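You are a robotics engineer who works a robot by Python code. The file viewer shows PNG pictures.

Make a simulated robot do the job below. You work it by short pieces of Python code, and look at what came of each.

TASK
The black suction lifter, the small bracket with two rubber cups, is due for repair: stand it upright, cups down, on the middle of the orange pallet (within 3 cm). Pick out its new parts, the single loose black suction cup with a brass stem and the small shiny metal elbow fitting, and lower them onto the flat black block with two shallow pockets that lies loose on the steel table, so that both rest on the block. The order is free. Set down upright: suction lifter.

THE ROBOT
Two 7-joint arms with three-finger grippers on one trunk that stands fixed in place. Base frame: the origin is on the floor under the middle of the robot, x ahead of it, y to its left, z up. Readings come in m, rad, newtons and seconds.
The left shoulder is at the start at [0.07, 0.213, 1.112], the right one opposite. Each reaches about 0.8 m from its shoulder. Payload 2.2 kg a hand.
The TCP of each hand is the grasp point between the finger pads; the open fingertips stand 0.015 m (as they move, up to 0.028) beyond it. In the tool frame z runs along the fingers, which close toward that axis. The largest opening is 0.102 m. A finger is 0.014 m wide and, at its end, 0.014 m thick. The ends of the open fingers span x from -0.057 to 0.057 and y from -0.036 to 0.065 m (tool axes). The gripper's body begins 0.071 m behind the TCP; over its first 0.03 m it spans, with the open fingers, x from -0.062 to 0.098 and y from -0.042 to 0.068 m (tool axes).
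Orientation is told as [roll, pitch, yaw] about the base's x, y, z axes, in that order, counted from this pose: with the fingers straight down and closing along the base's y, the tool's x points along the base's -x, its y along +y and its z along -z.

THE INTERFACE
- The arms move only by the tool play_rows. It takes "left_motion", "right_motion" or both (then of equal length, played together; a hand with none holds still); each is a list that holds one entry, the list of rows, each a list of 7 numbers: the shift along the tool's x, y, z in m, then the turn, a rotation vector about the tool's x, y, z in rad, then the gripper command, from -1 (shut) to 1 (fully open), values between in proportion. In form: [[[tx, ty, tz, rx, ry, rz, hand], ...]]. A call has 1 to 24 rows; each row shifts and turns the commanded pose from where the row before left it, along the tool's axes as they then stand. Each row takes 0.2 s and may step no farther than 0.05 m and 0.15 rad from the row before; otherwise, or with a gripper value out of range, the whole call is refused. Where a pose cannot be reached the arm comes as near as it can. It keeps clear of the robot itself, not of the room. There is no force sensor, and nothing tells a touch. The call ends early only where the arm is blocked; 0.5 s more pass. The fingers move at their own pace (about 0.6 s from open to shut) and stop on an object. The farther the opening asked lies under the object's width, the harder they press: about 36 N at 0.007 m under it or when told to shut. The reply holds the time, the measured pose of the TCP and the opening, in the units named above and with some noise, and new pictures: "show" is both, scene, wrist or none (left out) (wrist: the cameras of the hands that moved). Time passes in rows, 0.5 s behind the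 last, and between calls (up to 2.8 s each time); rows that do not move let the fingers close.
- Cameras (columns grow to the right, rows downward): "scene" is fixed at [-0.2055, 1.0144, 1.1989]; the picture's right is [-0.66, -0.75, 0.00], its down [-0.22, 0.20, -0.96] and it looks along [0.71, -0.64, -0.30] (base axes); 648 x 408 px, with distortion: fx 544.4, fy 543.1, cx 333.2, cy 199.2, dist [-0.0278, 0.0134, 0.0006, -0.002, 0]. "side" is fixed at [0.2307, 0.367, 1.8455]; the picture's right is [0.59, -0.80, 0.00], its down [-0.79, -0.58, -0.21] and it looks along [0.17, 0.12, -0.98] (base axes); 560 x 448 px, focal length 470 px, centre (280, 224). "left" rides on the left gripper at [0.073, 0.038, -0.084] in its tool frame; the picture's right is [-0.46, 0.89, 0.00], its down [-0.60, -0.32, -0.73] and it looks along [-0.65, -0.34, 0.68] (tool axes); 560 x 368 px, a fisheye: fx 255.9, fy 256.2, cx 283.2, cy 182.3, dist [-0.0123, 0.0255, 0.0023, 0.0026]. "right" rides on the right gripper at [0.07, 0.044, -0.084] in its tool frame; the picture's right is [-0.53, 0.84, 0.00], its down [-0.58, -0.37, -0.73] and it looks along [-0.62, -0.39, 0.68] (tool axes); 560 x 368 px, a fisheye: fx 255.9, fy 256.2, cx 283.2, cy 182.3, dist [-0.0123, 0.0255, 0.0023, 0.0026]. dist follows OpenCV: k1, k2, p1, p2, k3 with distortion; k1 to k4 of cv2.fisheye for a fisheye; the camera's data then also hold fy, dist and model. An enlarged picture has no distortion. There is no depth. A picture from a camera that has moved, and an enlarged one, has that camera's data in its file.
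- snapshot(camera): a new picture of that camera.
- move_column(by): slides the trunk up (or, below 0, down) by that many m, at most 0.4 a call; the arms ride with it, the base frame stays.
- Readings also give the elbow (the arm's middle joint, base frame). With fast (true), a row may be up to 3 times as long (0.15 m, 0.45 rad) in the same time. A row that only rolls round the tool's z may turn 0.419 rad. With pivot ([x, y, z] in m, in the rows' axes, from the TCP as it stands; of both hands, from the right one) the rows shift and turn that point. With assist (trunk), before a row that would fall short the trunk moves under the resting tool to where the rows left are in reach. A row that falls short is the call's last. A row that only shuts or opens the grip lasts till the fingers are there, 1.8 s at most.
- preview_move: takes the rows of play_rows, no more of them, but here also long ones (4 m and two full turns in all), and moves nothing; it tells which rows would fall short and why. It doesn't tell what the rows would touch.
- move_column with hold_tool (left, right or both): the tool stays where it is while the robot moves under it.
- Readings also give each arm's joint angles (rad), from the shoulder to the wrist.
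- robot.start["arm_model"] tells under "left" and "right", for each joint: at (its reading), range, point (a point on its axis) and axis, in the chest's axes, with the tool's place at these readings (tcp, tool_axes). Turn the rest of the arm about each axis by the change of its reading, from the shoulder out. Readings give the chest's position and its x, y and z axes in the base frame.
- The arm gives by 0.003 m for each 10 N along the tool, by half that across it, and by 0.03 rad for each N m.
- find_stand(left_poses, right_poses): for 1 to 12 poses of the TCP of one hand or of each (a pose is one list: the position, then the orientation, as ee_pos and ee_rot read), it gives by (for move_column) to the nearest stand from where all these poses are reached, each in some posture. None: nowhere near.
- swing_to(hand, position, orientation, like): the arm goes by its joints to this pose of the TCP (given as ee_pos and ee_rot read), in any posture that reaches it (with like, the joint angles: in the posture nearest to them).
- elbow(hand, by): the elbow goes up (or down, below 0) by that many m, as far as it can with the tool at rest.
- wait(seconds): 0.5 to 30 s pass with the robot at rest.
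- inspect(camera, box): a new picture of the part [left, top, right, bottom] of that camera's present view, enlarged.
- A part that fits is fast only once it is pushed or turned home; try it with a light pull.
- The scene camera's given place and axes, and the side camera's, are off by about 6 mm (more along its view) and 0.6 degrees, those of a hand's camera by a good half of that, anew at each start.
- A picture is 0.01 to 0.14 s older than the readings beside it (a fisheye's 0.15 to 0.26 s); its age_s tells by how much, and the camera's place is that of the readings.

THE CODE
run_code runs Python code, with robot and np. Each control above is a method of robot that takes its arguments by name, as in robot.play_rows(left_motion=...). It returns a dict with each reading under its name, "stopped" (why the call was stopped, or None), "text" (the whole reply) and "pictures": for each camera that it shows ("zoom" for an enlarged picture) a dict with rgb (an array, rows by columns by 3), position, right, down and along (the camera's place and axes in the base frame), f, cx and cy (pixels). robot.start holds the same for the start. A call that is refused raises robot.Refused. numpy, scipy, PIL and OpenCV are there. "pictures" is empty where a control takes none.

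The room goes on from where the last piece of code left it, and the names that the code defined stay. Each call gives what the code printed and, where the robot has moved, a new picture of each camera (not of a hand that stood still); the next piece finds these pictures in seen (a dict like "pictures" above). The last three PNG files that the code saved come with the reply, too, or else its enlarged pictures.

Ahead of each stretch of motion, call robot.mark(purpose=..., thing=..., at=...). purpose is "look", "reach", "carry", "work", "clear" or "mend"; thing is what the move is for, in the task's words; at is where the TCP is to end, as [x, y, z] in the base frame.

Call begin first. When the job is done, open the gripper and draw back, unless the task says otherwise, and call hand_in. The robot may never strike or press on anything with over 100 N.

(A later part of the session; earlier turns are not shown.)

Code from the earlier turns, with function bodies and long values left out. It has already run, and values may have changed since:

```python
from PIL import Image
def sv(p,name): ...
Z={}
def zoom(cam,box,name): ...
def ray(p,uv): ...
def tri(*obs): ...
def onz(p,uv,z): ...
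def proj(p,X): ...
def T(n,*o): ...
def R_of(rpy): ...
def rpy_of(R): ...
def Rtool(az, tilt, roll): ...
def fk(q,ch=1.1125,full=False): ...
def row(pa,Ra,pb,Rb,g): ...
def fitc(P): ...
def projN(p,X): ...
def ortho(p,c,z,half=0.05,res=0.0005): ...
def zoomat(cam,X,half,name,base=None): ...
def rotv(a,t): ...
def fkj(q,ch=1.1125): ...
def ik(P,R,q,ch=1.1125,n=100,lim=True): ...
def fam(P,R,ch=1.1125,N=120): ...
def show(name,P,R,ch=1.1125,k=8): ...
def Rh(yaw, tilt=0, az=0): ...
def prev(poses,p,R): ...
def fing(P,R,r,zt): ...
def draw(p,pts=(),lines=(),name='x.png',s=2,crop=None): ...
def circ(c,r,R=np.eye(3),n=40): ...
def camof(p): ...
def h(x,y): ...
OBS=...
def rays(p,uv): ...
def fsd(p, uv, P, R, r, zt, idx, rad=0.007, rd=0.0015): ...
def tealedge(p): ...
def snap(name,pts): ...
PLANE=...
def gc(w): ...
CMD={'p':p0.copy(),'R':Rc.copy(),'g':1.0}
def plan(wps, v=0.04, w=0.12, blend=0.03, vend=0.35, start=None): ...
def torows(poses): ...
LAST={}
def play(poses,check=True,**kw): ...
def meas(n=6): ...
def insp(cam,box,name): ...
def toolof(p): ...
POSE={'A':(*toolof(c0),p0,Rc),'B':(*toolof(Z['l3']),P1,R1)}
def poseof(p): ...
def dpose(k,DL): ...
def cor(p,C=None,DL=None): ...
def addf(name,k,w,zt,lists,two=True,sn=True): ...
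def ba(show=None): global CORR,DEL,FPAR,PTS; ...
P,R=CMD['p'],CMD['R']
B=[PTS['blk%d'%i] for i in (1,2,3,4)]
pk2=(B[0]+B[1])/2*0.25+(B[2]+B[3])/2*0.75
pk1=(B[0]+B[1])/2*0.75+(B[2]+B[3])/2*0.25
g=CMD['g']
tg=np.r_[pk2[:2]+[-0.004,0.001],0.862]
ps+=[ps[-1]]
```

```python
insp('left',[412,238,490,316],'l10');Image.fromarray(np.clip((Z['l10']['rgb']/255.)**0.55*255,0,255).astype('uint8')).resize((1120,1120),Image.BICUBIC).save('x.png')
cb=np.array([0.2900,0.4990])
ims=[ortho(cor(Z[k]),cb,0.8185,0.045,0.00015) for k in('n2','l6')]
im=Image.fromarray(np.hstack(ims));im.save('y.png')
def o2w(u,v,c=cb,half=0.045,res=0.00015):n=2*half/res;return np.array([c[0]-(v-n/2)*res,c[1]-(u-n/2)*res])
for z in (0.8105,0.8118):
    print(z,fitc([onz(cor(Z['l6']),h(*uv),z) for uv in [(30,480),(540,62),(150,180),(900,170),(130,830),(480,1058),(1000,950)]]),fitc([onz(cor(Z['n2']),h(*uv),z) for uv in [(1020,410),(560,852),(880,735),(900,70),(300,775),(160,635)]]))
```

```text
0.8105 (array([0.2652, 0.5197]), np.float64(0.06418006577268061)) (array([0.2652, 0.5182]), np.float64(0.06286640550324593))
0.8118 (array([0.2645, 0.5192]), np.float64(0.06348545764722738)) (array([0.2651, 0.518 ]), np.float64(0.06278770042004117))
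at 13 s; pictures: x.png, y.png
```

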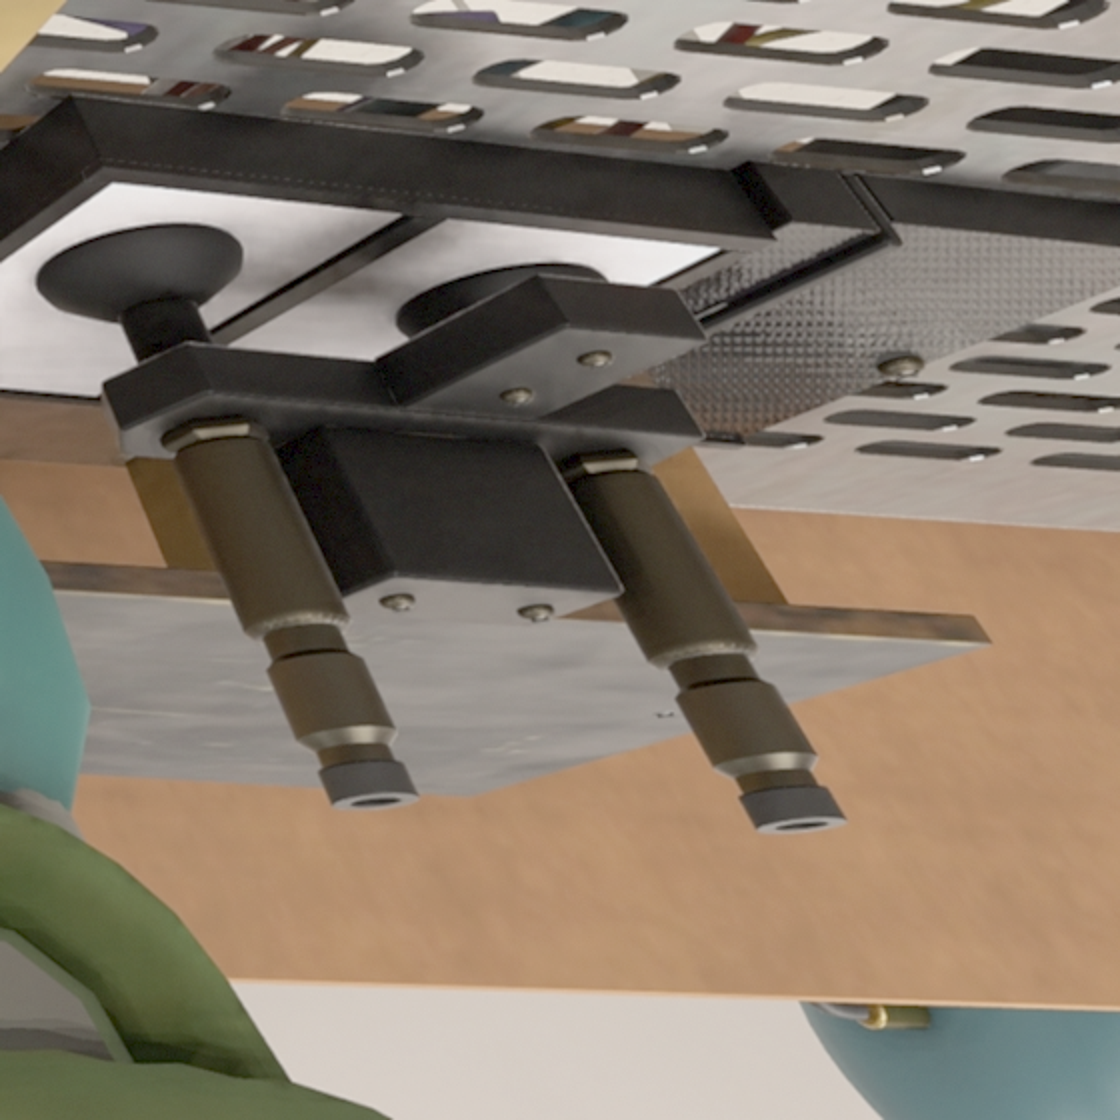

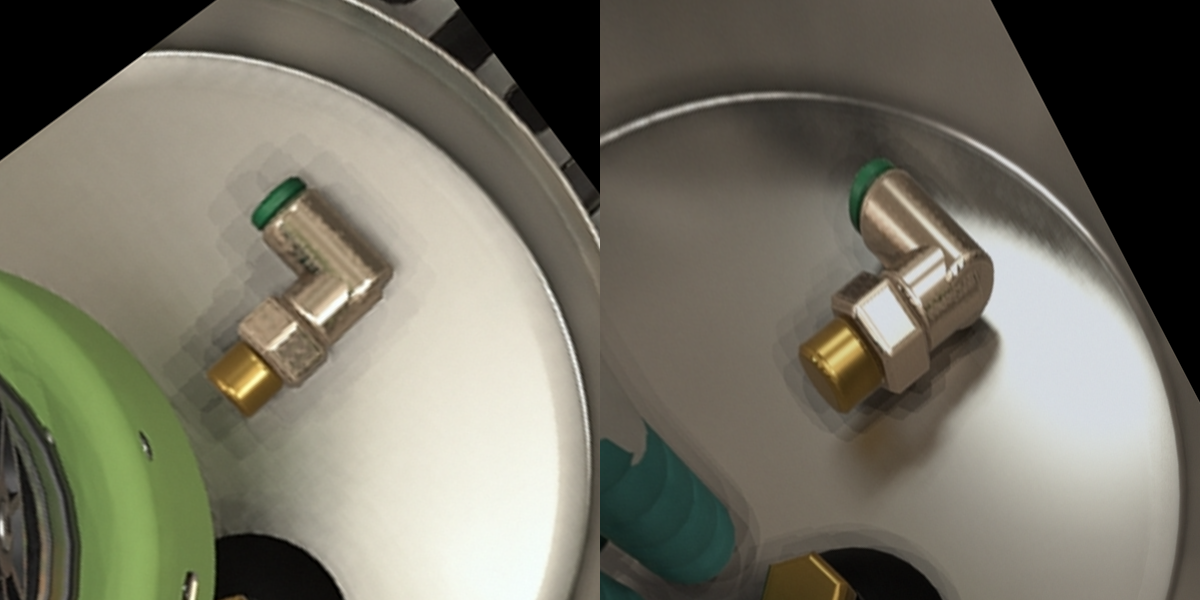

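```python
g=CMD['g'];tg=np.r_[CMD['p'][:2],0.8462]
ps=plan([(tg,Rh(82),g)],v=0.010,vend=0.3);ps+=[ps[-1]]
r=play(ps)
insp('scene',[245,235,305,285],'m6');draw(Z['m6'],name='x.png',s=1)
robot.mark(purpose='clear',thing='loose black suction cup',at=[float(tg[0]),float(tg[1]),0.89])
ok=abs(r['left_ee_pos'][2]-0.845)<0.002
if ok:
    play([(tg,Rh(82),gc(0.018)),(tg,Rh(82),gc(0.032))],check=False)
    eo=np.array([0.29405,0.49165]);e1=np.array([0.713,-0.701]);e2=np.array([0.701,0.713])
    eg=eo-0.0113*e1-0.0036*e2;eh=eo-0.015*e1-0.0036*e2
    robot.mark(purpose='reach',thing='shiny metal elbow fitting',at=[float(eg[0]),float(eg[1]),0.841])
    ps=plan([(np.r_[tg[:2],0.895],Rh(82),gc(0.032)),(np.r_[eh,0.898],Rh(79),gc(0.032)),(np.r_[eh,0.864],Rh(79),gc(0.032))],v=0.038,blend=0.03);ps+=[ps[-1]]
    r=play(ps)
    insp('scene',[335,280,415,340],'m7');insp('left',[200,40,380,200],'l11')
```

```text
5 rows; t 14.7 pos [0.5449, 0.4813, 0.8456] err mm [-0.6 -1.  -0.6] rot err [-0.003 -0.001 -0.003] w 0.0085 q [1.093, 0.836, -0.717, 0.89, -2.121, 1.719, -1.838] elbow [0.2692, 0.4259, 1.0313] chest [-0.0002, 0.0004, 1.1128]
2 rows; t 15.6 pos [0.5449, 0.4815, 0.8457] err mm [-0.6 -0.8 -0.5] rot err [-0.003 -0.003 -0.003] w 0.0298 q [1.093, 0.834, -0.717, 0.89, -2.121, 1.719, -1.838] elbow [0.2692, 0.4259, 1.0313] chest [-0.0002, 0.0004, 1.1128]
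13 rows; t 18.6 pos [0.2808, 0.4985, 0.8659] err mm [-0.  -1.1  1.9] rot err [ 0.005  0.002 -0.002] w 0.0298 q [0.527, 1.988, -0.963, 2.023, -1.395, 1.073, -1.649] elbow [0.0324, 0.4977, 1.2087] chest [-0.0003, 0.0003, 1.1128]
at 19 s; pictures: scene, left, side, x.png
```

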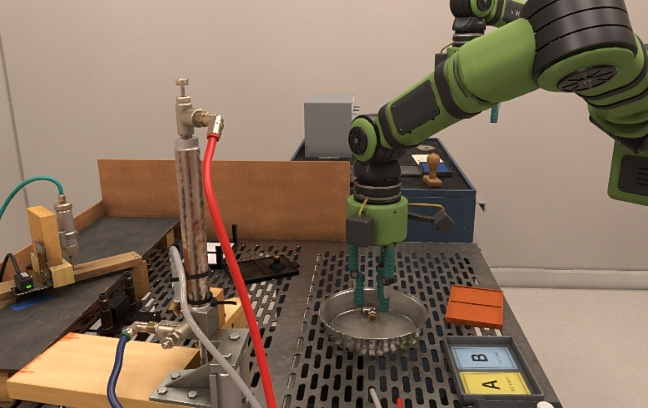

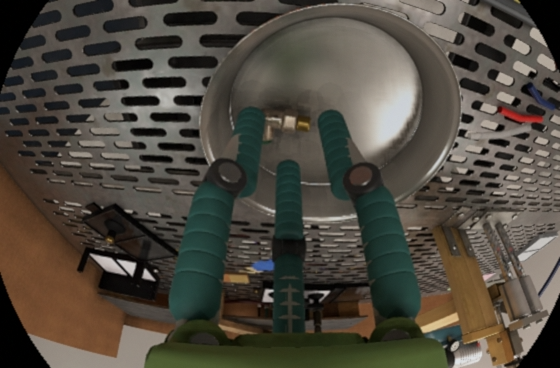

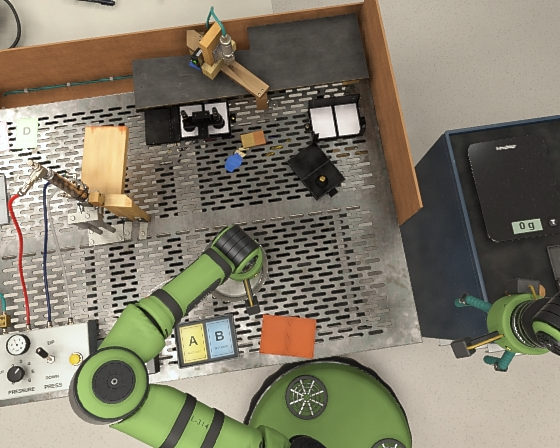

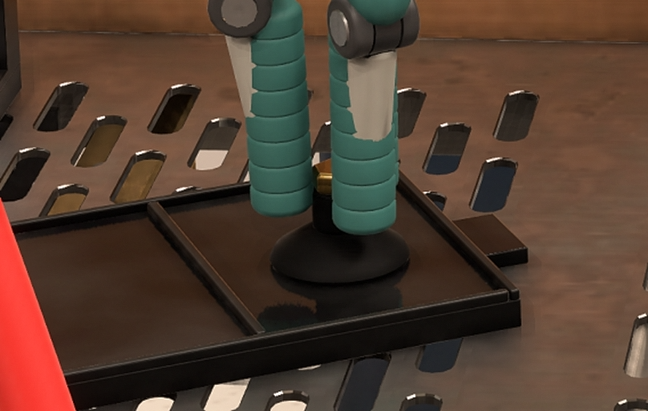

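```python
POSE['E']=(*toolof(Z['l11']),np.array(LAST['left_ee_pos']),R_of(LAST['left_ee_rot']));print(POSE['E'][0],POSE['E'][2],CMD['p'])
Pm=(POSE['E'][0]+POSE['E'][2])/2;Rm=POSE['E'][1]
F=fing(Pm,Rm,0.023,0.0277);Fg=fing(np.r_[eg,0.846],Rh(79),0.023,0.0277)
def ew(x,y,z=0.8185):return np.r_[eo+x*e1+y*e2,z]
ax=[np.array([ew(-0.0261,0,0.821),ew(0,0,0.818),ew(0,0.016,0.818)])]
draw(cor(Z['l11']),[],[circ(c,0.007) for c in list(F)+list(Fg)]+ax,'x.png')
draw(cor(Z['m7']),[],[circ(c,0.007) for c in list(F)]+ax,'y.png')
insp('scene',[245,240,305,285],'m8');draw(Z['m8'],name='z.png',s=1)
```

```text
[0.2815 0.4981 0.8652] [0.2808 0.4985 0.8659] [0.2808 0.4996 0.864 ]
at 19 s; pictures: x.png, y.png, z.png
```

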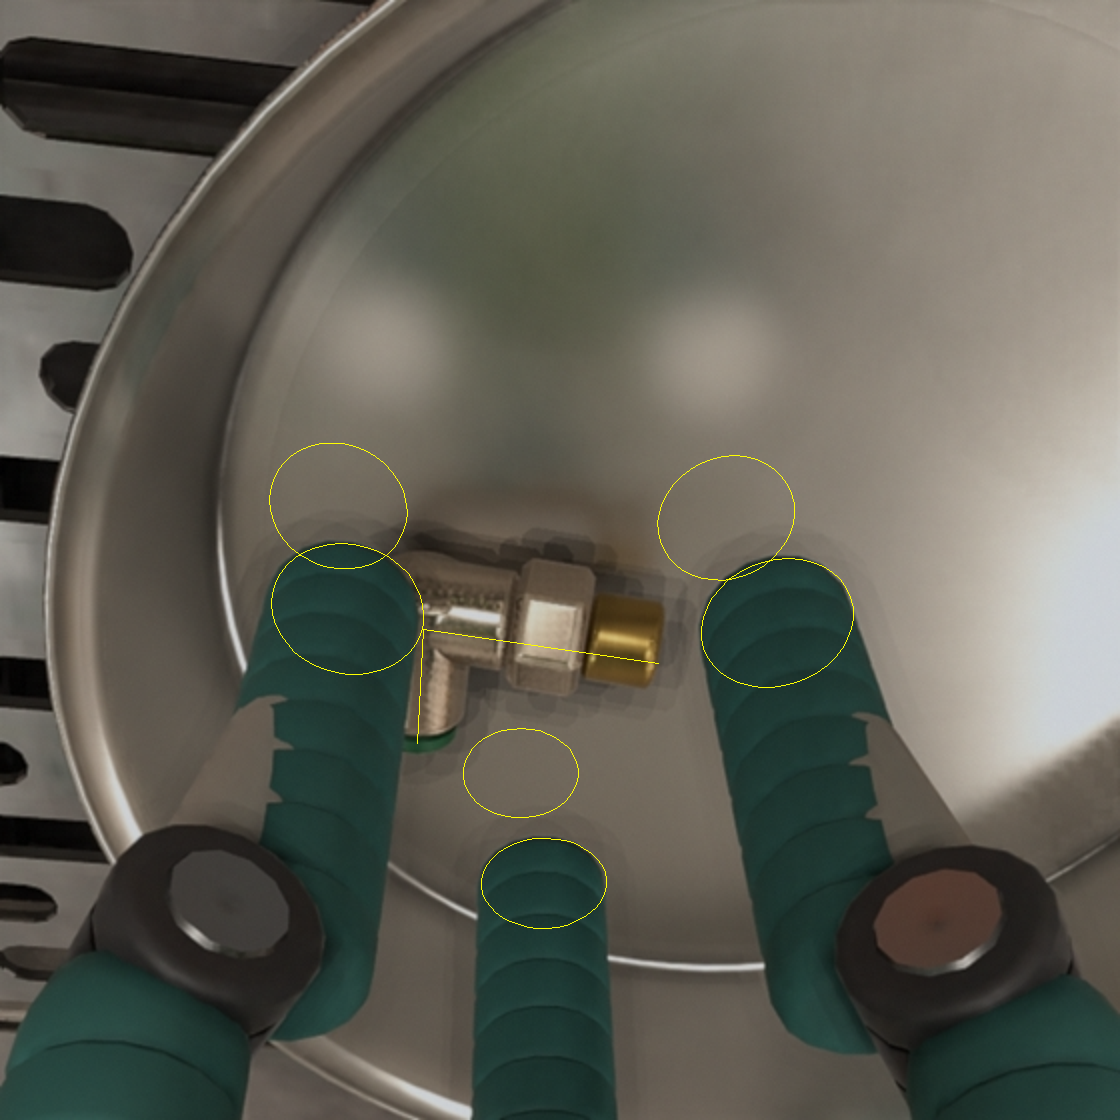

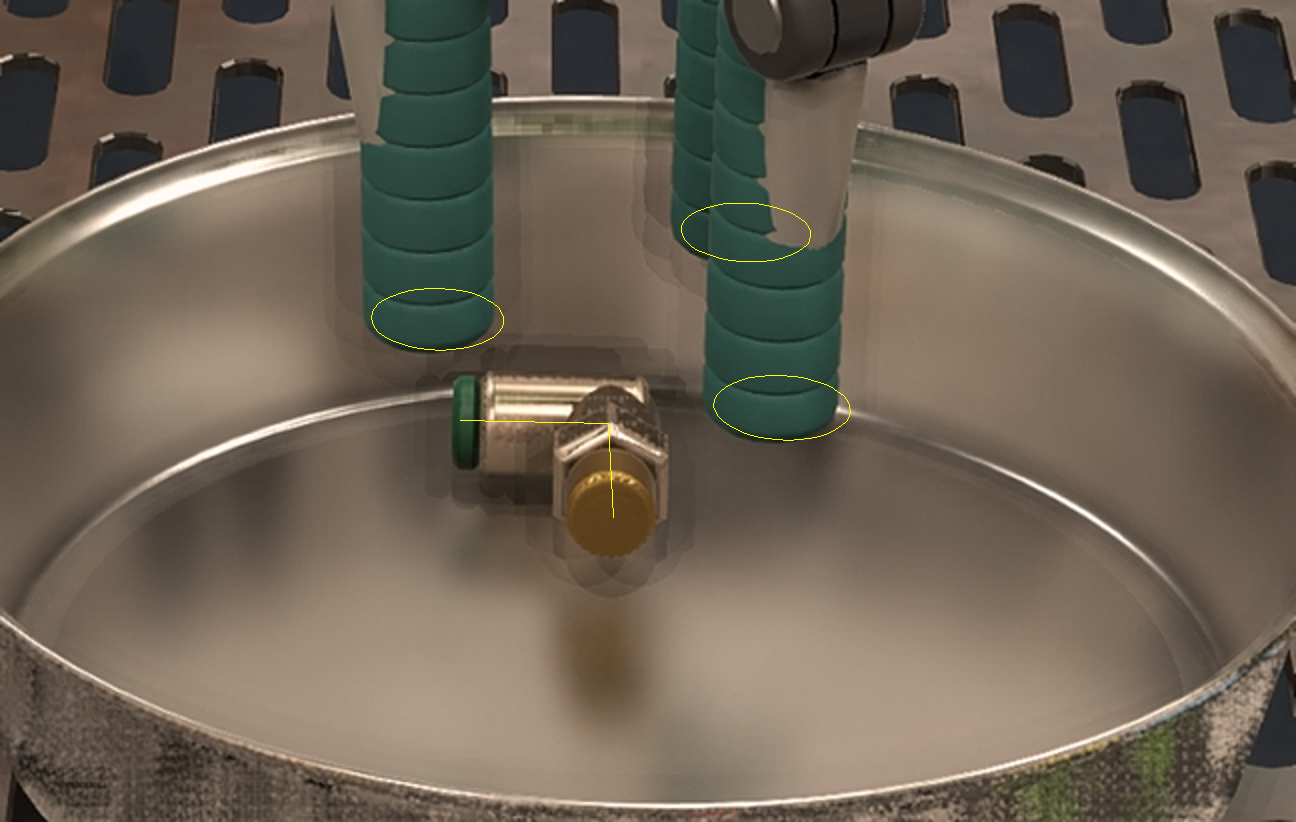

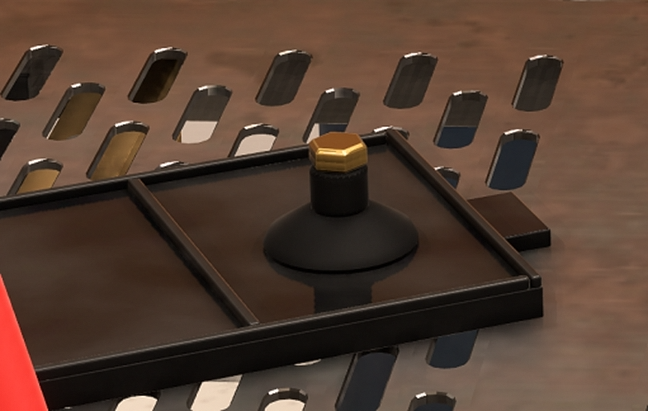

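```python
tg=np.r_[eg-0.0005*e2,0.8420]
ps=plan([(np.r_[eh+0.001*e1,0.849],Rh(79),gc(0.032)),(tg,Rh(79),gc(0.032))],v=0.010,blend=0.004,vend=0.3);ps+=[ps[-1],(tg,Rh(79),gc(0.028))]
r=play(ps)
insp('scene',[345,290,405,335],'m9');insp('left',[220,70,360,210],'l12');draw(Z['m9'],name='x.png',s=2);draw(Z['l12'],name='y.png',s=2)
print(toolof(Z['l12'])[0])
```

```text
7 rows; t 20.6 pos [0.2838, 0.4967, 0.8426] err mm [0.7 0.1 0.6] rot err [ 0.006  0.004 -0.002] w 0.0258 q [0.497, 1.943, -0.99, 2.016, -1.45, 1.03, -1.614] elbow [0.0441, 0.5056, 1.1956] chest [-0.0002, 0.0004, 1.1128]
[0.2818 0.4941 0.8414]
at 21 s; pictures: scene, left, side, x.png, y.png
```

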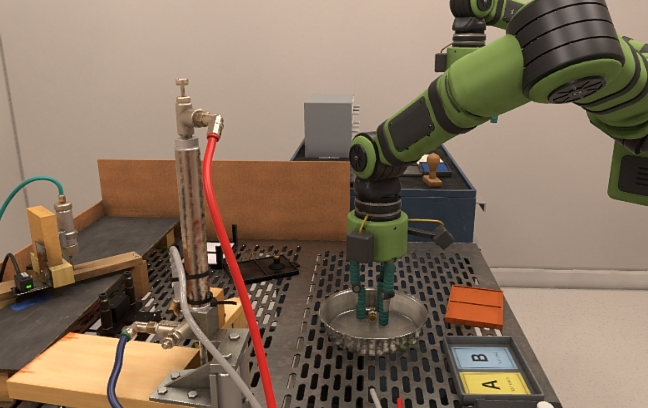

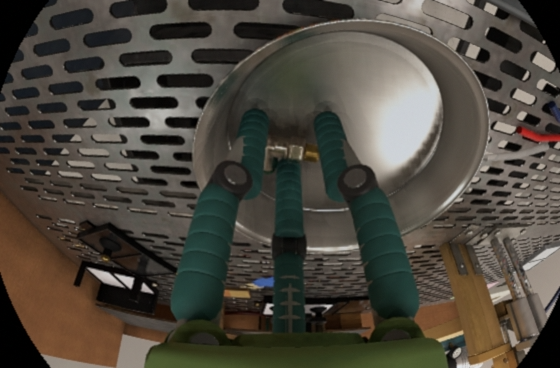

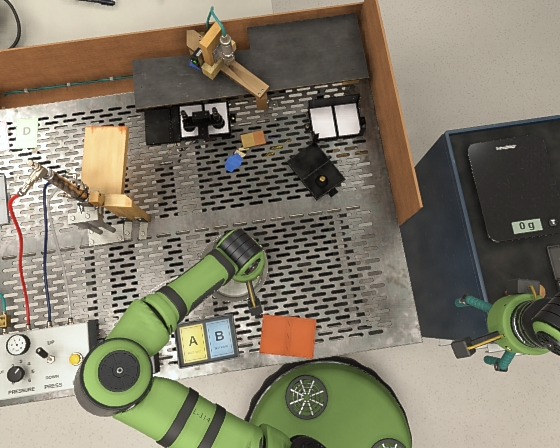

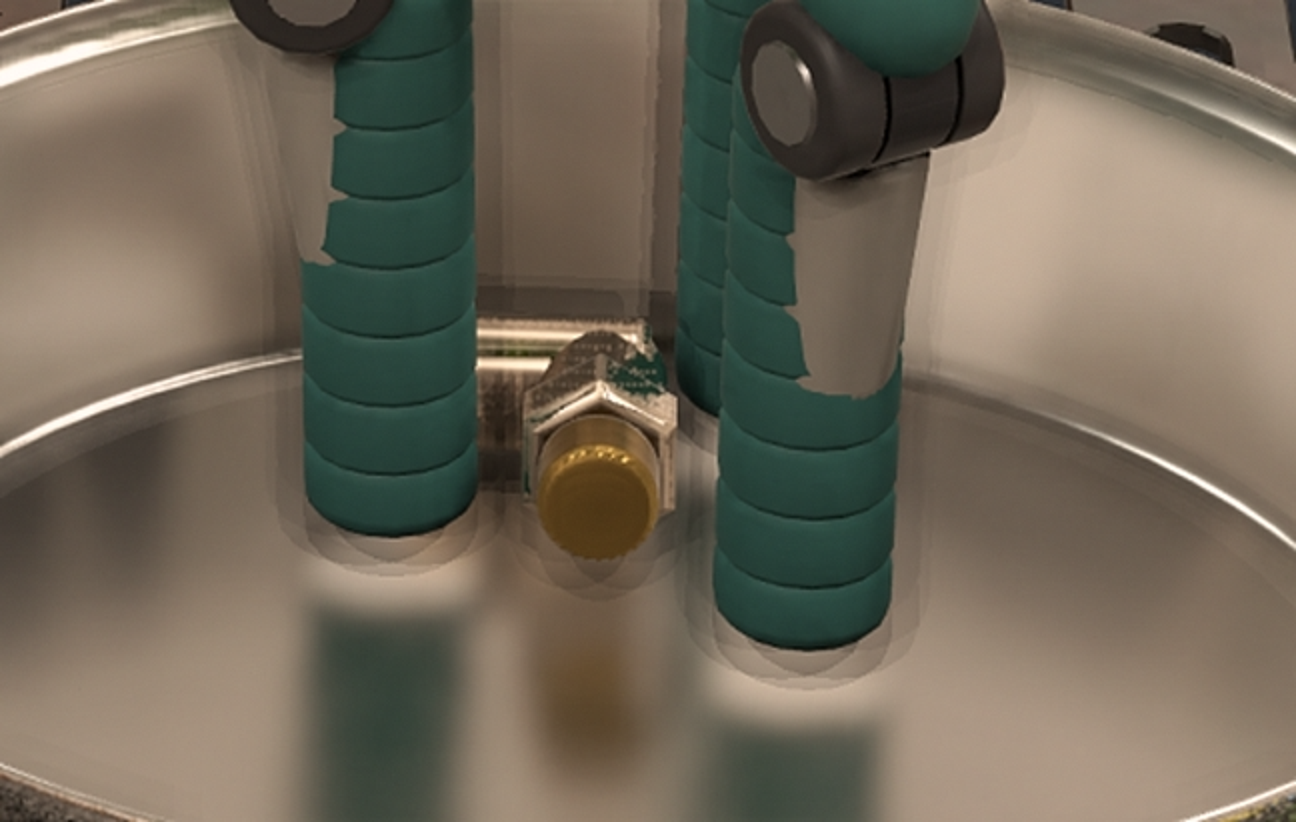

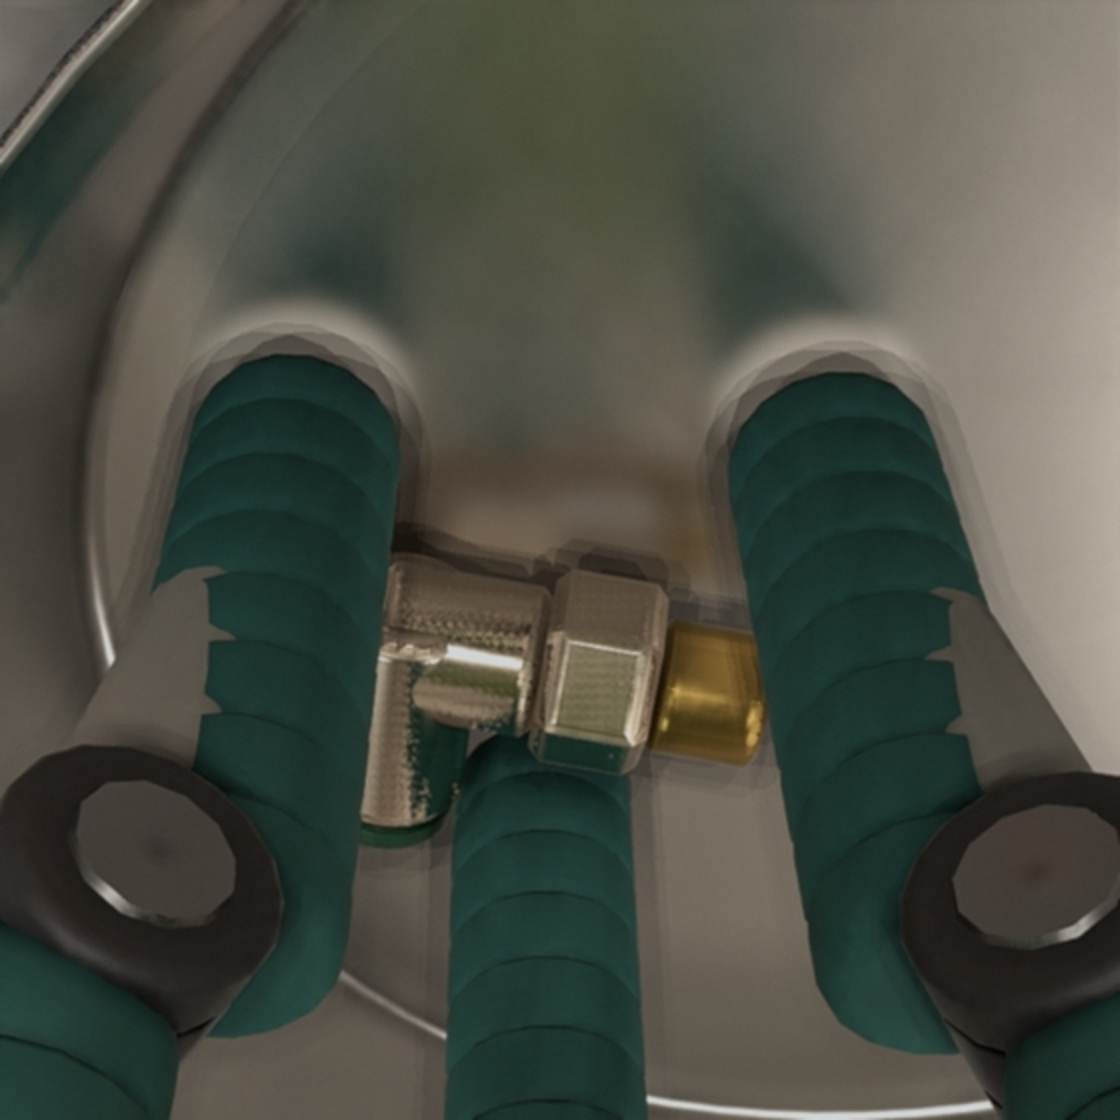

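```python
tg=CMD['p']-[0,0,0.0012]
r=play([(tg,Rh(79),gc(w)) for w in (0.0245,0.021,0.0178,0.0178)],check=False)
insp('scene',[345,290,405,335],'m9');insp('left',[230,80,350,200],'l12');draw(Z['m9'],name='x.png',s=1);draw(Z['l12'],name='y.png',s=1)
```

```text
4 rows; t 21.8 pos [0.2827, 0.4954, 0.8408] err mm [-0.4 -1.2  0. ] rot err [ 0.006  0.004 -0.002] w 0.0173 q [0.497, 1.943, -0.993, 2.021, -1.452, 1.025, -1.611] elbow [0.0441, 0.5056, 1.1956] chest [-0.0002, 0.0004, 1.1128]
at 22 s; pictures: scene, left, side, x.png, y.png
```

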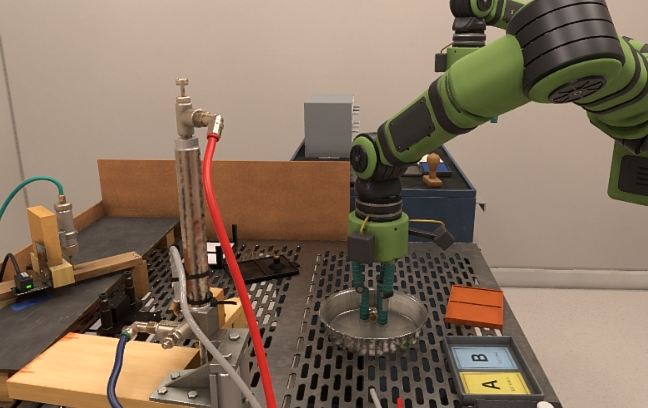

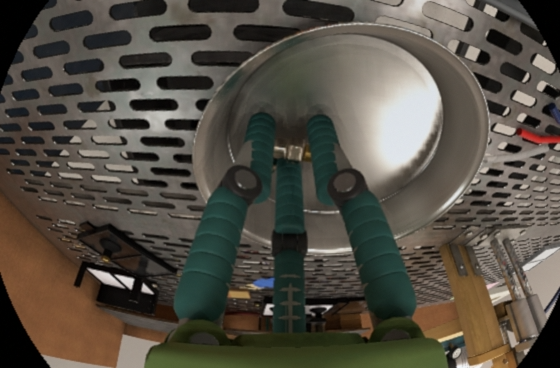

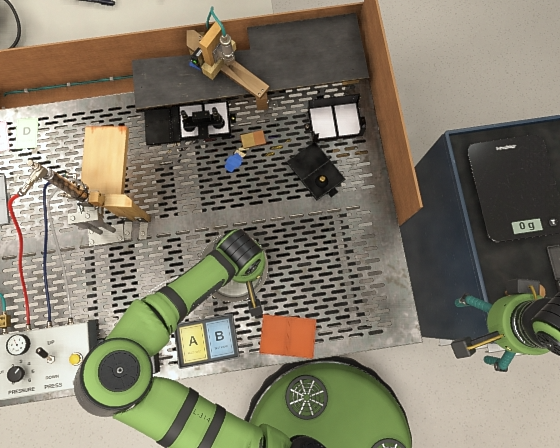

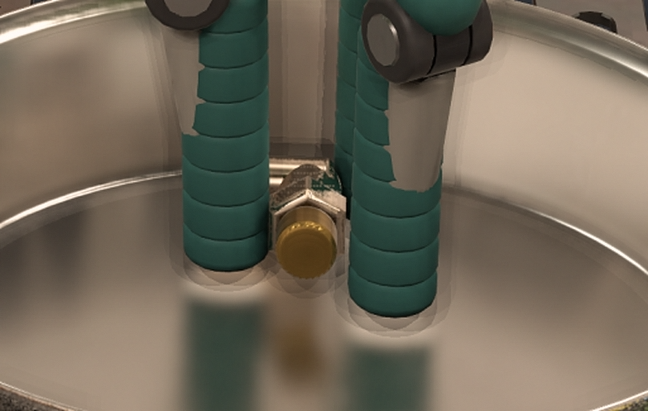

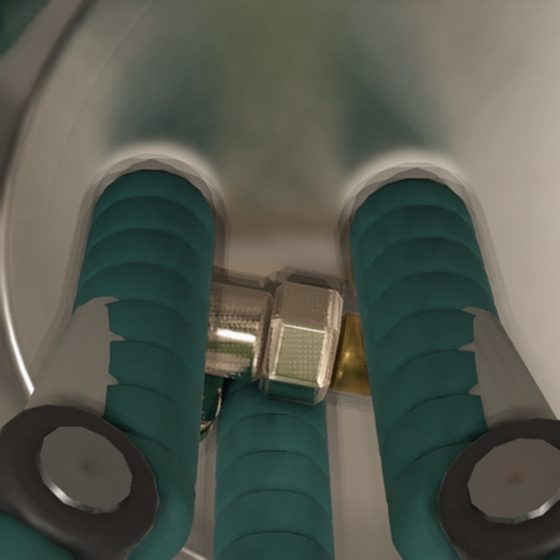

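```python
r=play([(tg,Rh(79),gc(0.0146))]*2,check=False)
insp('scene',[345,290,405,335],'m9');insp('left',[230,80,350,200],'l12');draw(Z['m9'],name='x.png',s=1);draw(Z['l12'],name='y.png',s=1)
```

```text
2 rows; t 27.2 pos [0.2827, 0.4955, 0.8407] err mm [-0.4 -1.1 -0.1] rot err [ 0.006  0.004 -0.002] w 0.017 q [0.497, 1.943, -0.993, 2.019, -1.454, 1.025, -1.611] elbow [0.0441, 0.5056, 1.1956] chest [-0.0002, 0.0004, 1.1128]
at 27 s; pictures: scene, side, x.png, y.png
```

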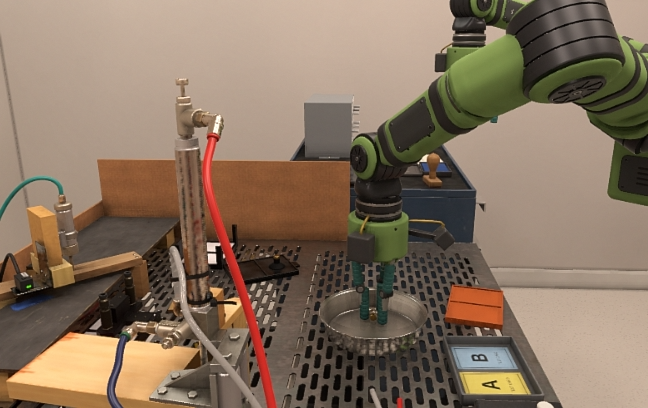

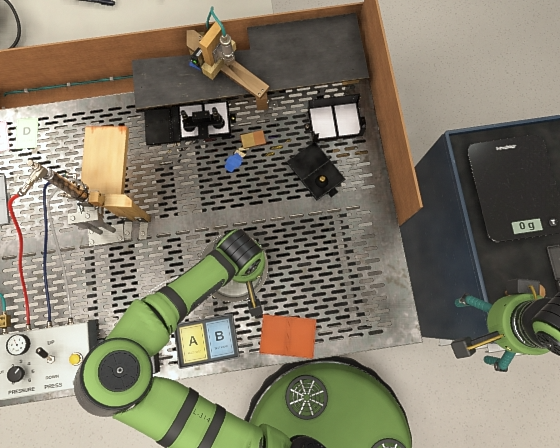

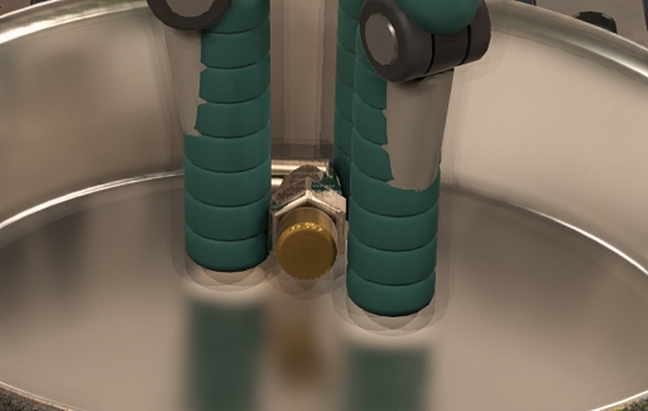

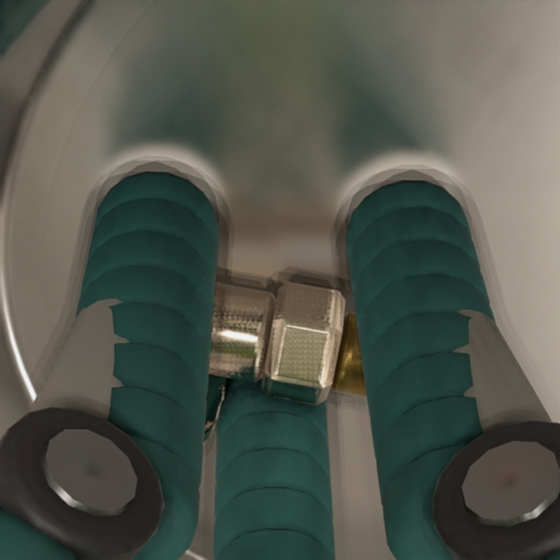

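```python
g=CMD['g'];B=[PTS['blk%d'%i] for i in (1,2,3,4)];pk1=(B[0]+B[1])/2*0.75+(B[2]+B[3])/2*0.25
Rp=Rh(79,5,33);pe=np.r_[pk1[:2]-0.012*np.array([.96,-.28])-0.002*np.array([.28,.96]),0.8342];print(pe)
hov=pe+[0,0,0.011]
print(prev([(hov+[-0.02,0,0.04],Rp),(hov,Rp),(pe,Rp)],CMD['p'],CMD['R']))
robot.mark(purpose='carry',thing='shiny metal elbow fitting',at=list(map(float,pe)))
ps=plan([(np.r_[CMD['p'][:2],0.893],Rh(79),g),([0.51,0.535,0.885],Rp,g),(hov,Rp,g)],v=0.035,blend=0.03);ps+=[ps[-1]]
r=play(ps)
if r:
    insp('scene',[215,230,305,295],'m10');insp('left',[180,40,400,220],'l13');draw(Z['m10'],name='x.png',s=2);draw(Z['l13'],name='y.png',s=2)
```

```text
[0.5549 0.5379 0.8342]
every row is in reach
13 rows; t 30.2 pos [0.5564, 0.5355, 0.8455] err mm [ 1.5 -2.4  0.3] rot err [ 0.001  0.001 -0.003] w 0.017 q [1.159, 0.81, -0.684, 0.665, -2.224, 1.595, -2.077] elbow [0.2824, 0.4198, 1.0447] chest [-0.0003, 0.0005, 1.1128]
at 30 s; pictures: scene, left, side, x.png, y.png
```

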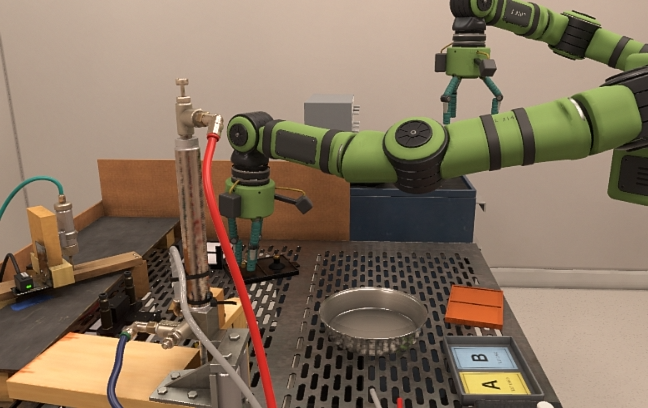

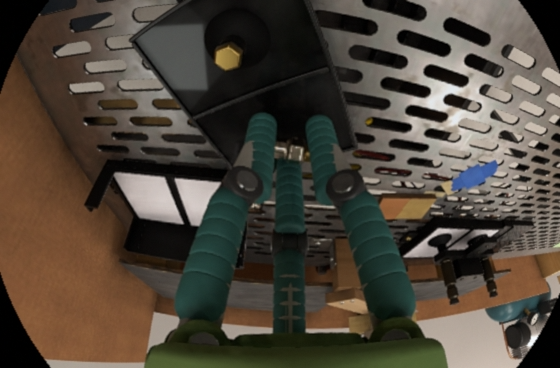

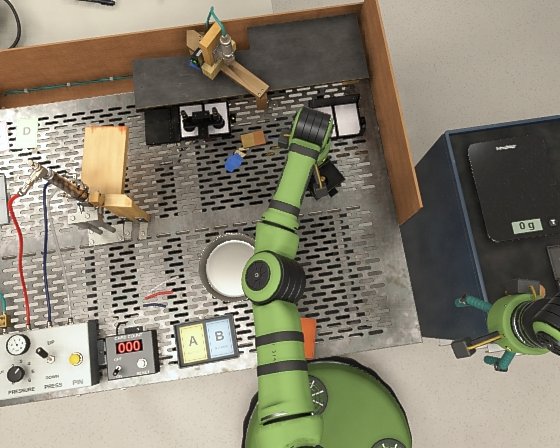

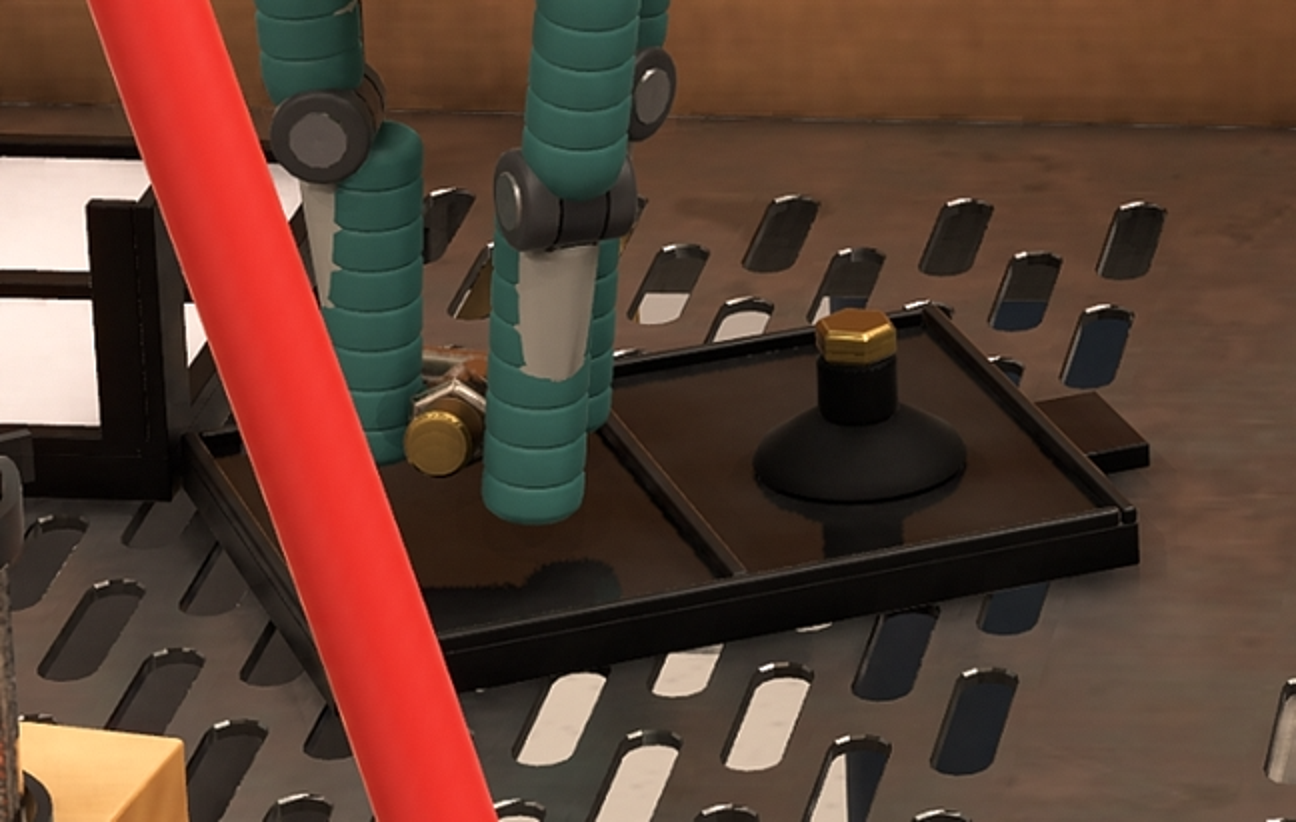

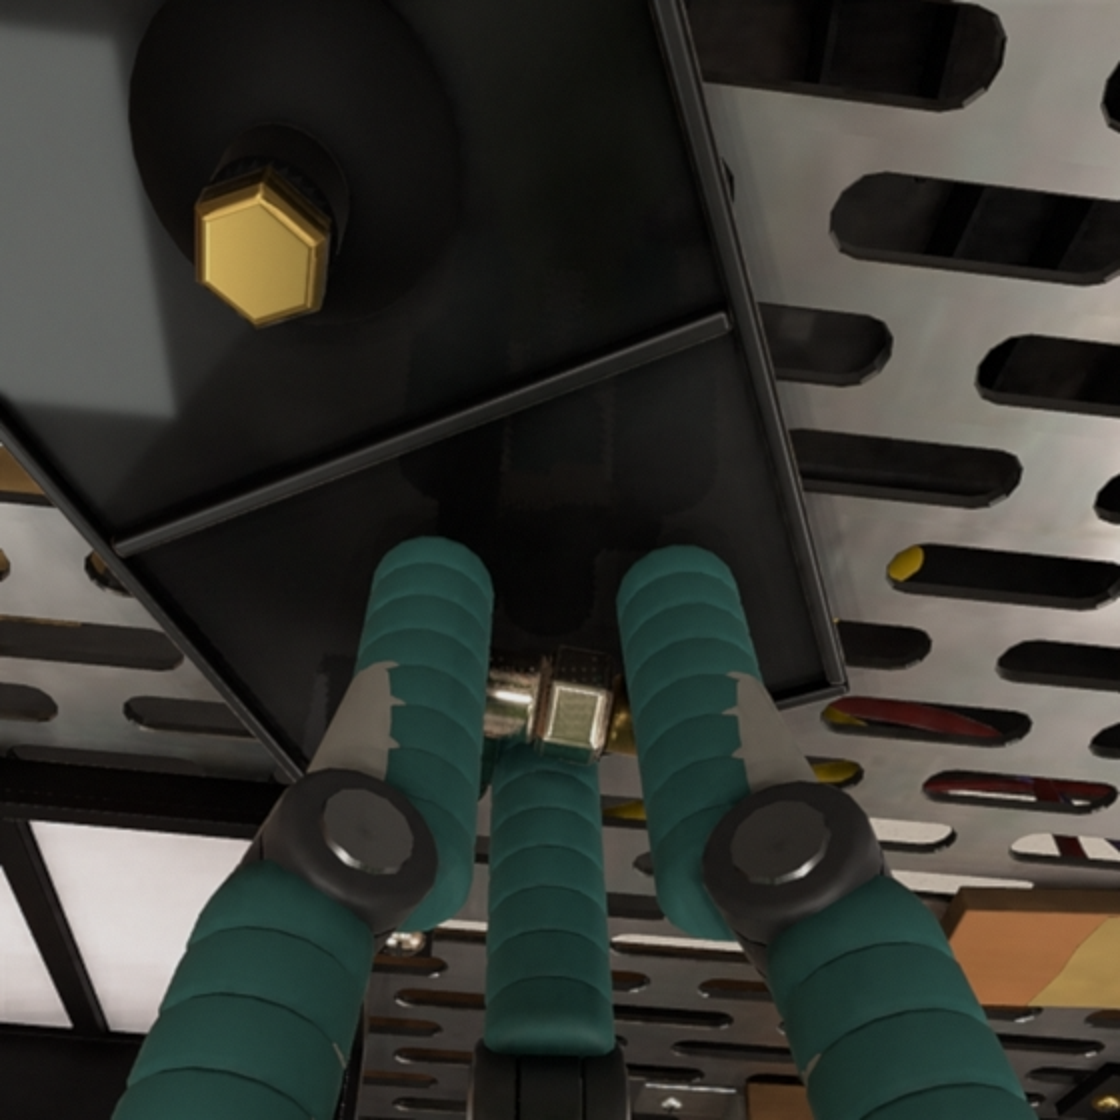

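```python
ps=plan([(pe,Rp,g)],v=0.008,vend=0.3);ps+=[ps[-1]]
r=play(ps)
insp('scene',[225,240,285,285],'m11');draw(Z['m11'],name='z.png',s=1)
robot.mark(purpose='clear',thing='shiny metal elbow fitting',at=[float(pe[0]),float(pe[1]),0.87])
r=play([(pe,Rp,gc(0.024)),(pe,Rp,gc(0.031))],check=False)
insp('scene',[225,240,285,285],'m12');draw(Z['m12'],name='y.png',s=1)
insp('left',[420,210,520,305],'l14');Image.fromarray(np.clip((Z['l14']['rgb']/255.)**0.55*255,0,255).astype('uint8')).resize((1120,1120),Image.BICUBIC).save('x.png')
POSE['F']=(*toolof(Z['l14']),np.array(LAST['left_ee_pos']),R_of(LAST['left_ee_rot']));print(POSE['F'][0],POSE['F'][2])
insp('left',[180,0,400,220],'l15')
```

```text
5 rows; t 31.4 pos [0.5557, 0.5371, 0.8363] err mm [ 0.8 -0.8  2.1] rot err [ 0.    -0.002 -0.005] w 0.017 q [1.15, 0.801, -0.688, 0.642, -2.22, 1.567, -2.084] elbow [0.2821, 0.4148, 1.0416] chest [-0.0002, 0.0005, 1.1128]
2 rows; t 32.5 pos [0.5556, 0.5366, 0.8366] err mm [ 0.7 -1.3  2.4] rot err [ 0.002 -0.002 -0.003] w 0.0294 q [1.15, 0.801, -0.689, 0.642, -2.222, 1.567, -2.084] elbow [0.2821, 0.4166, 1.0415] chest [-0.0005, 0.0001, 1.1128]
[0.5555 0.5352 0.8351] [0.5556 0.5366 0.8366]
at 33 s; pictures: scene, left, side, z.png, y.png, x.png
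```

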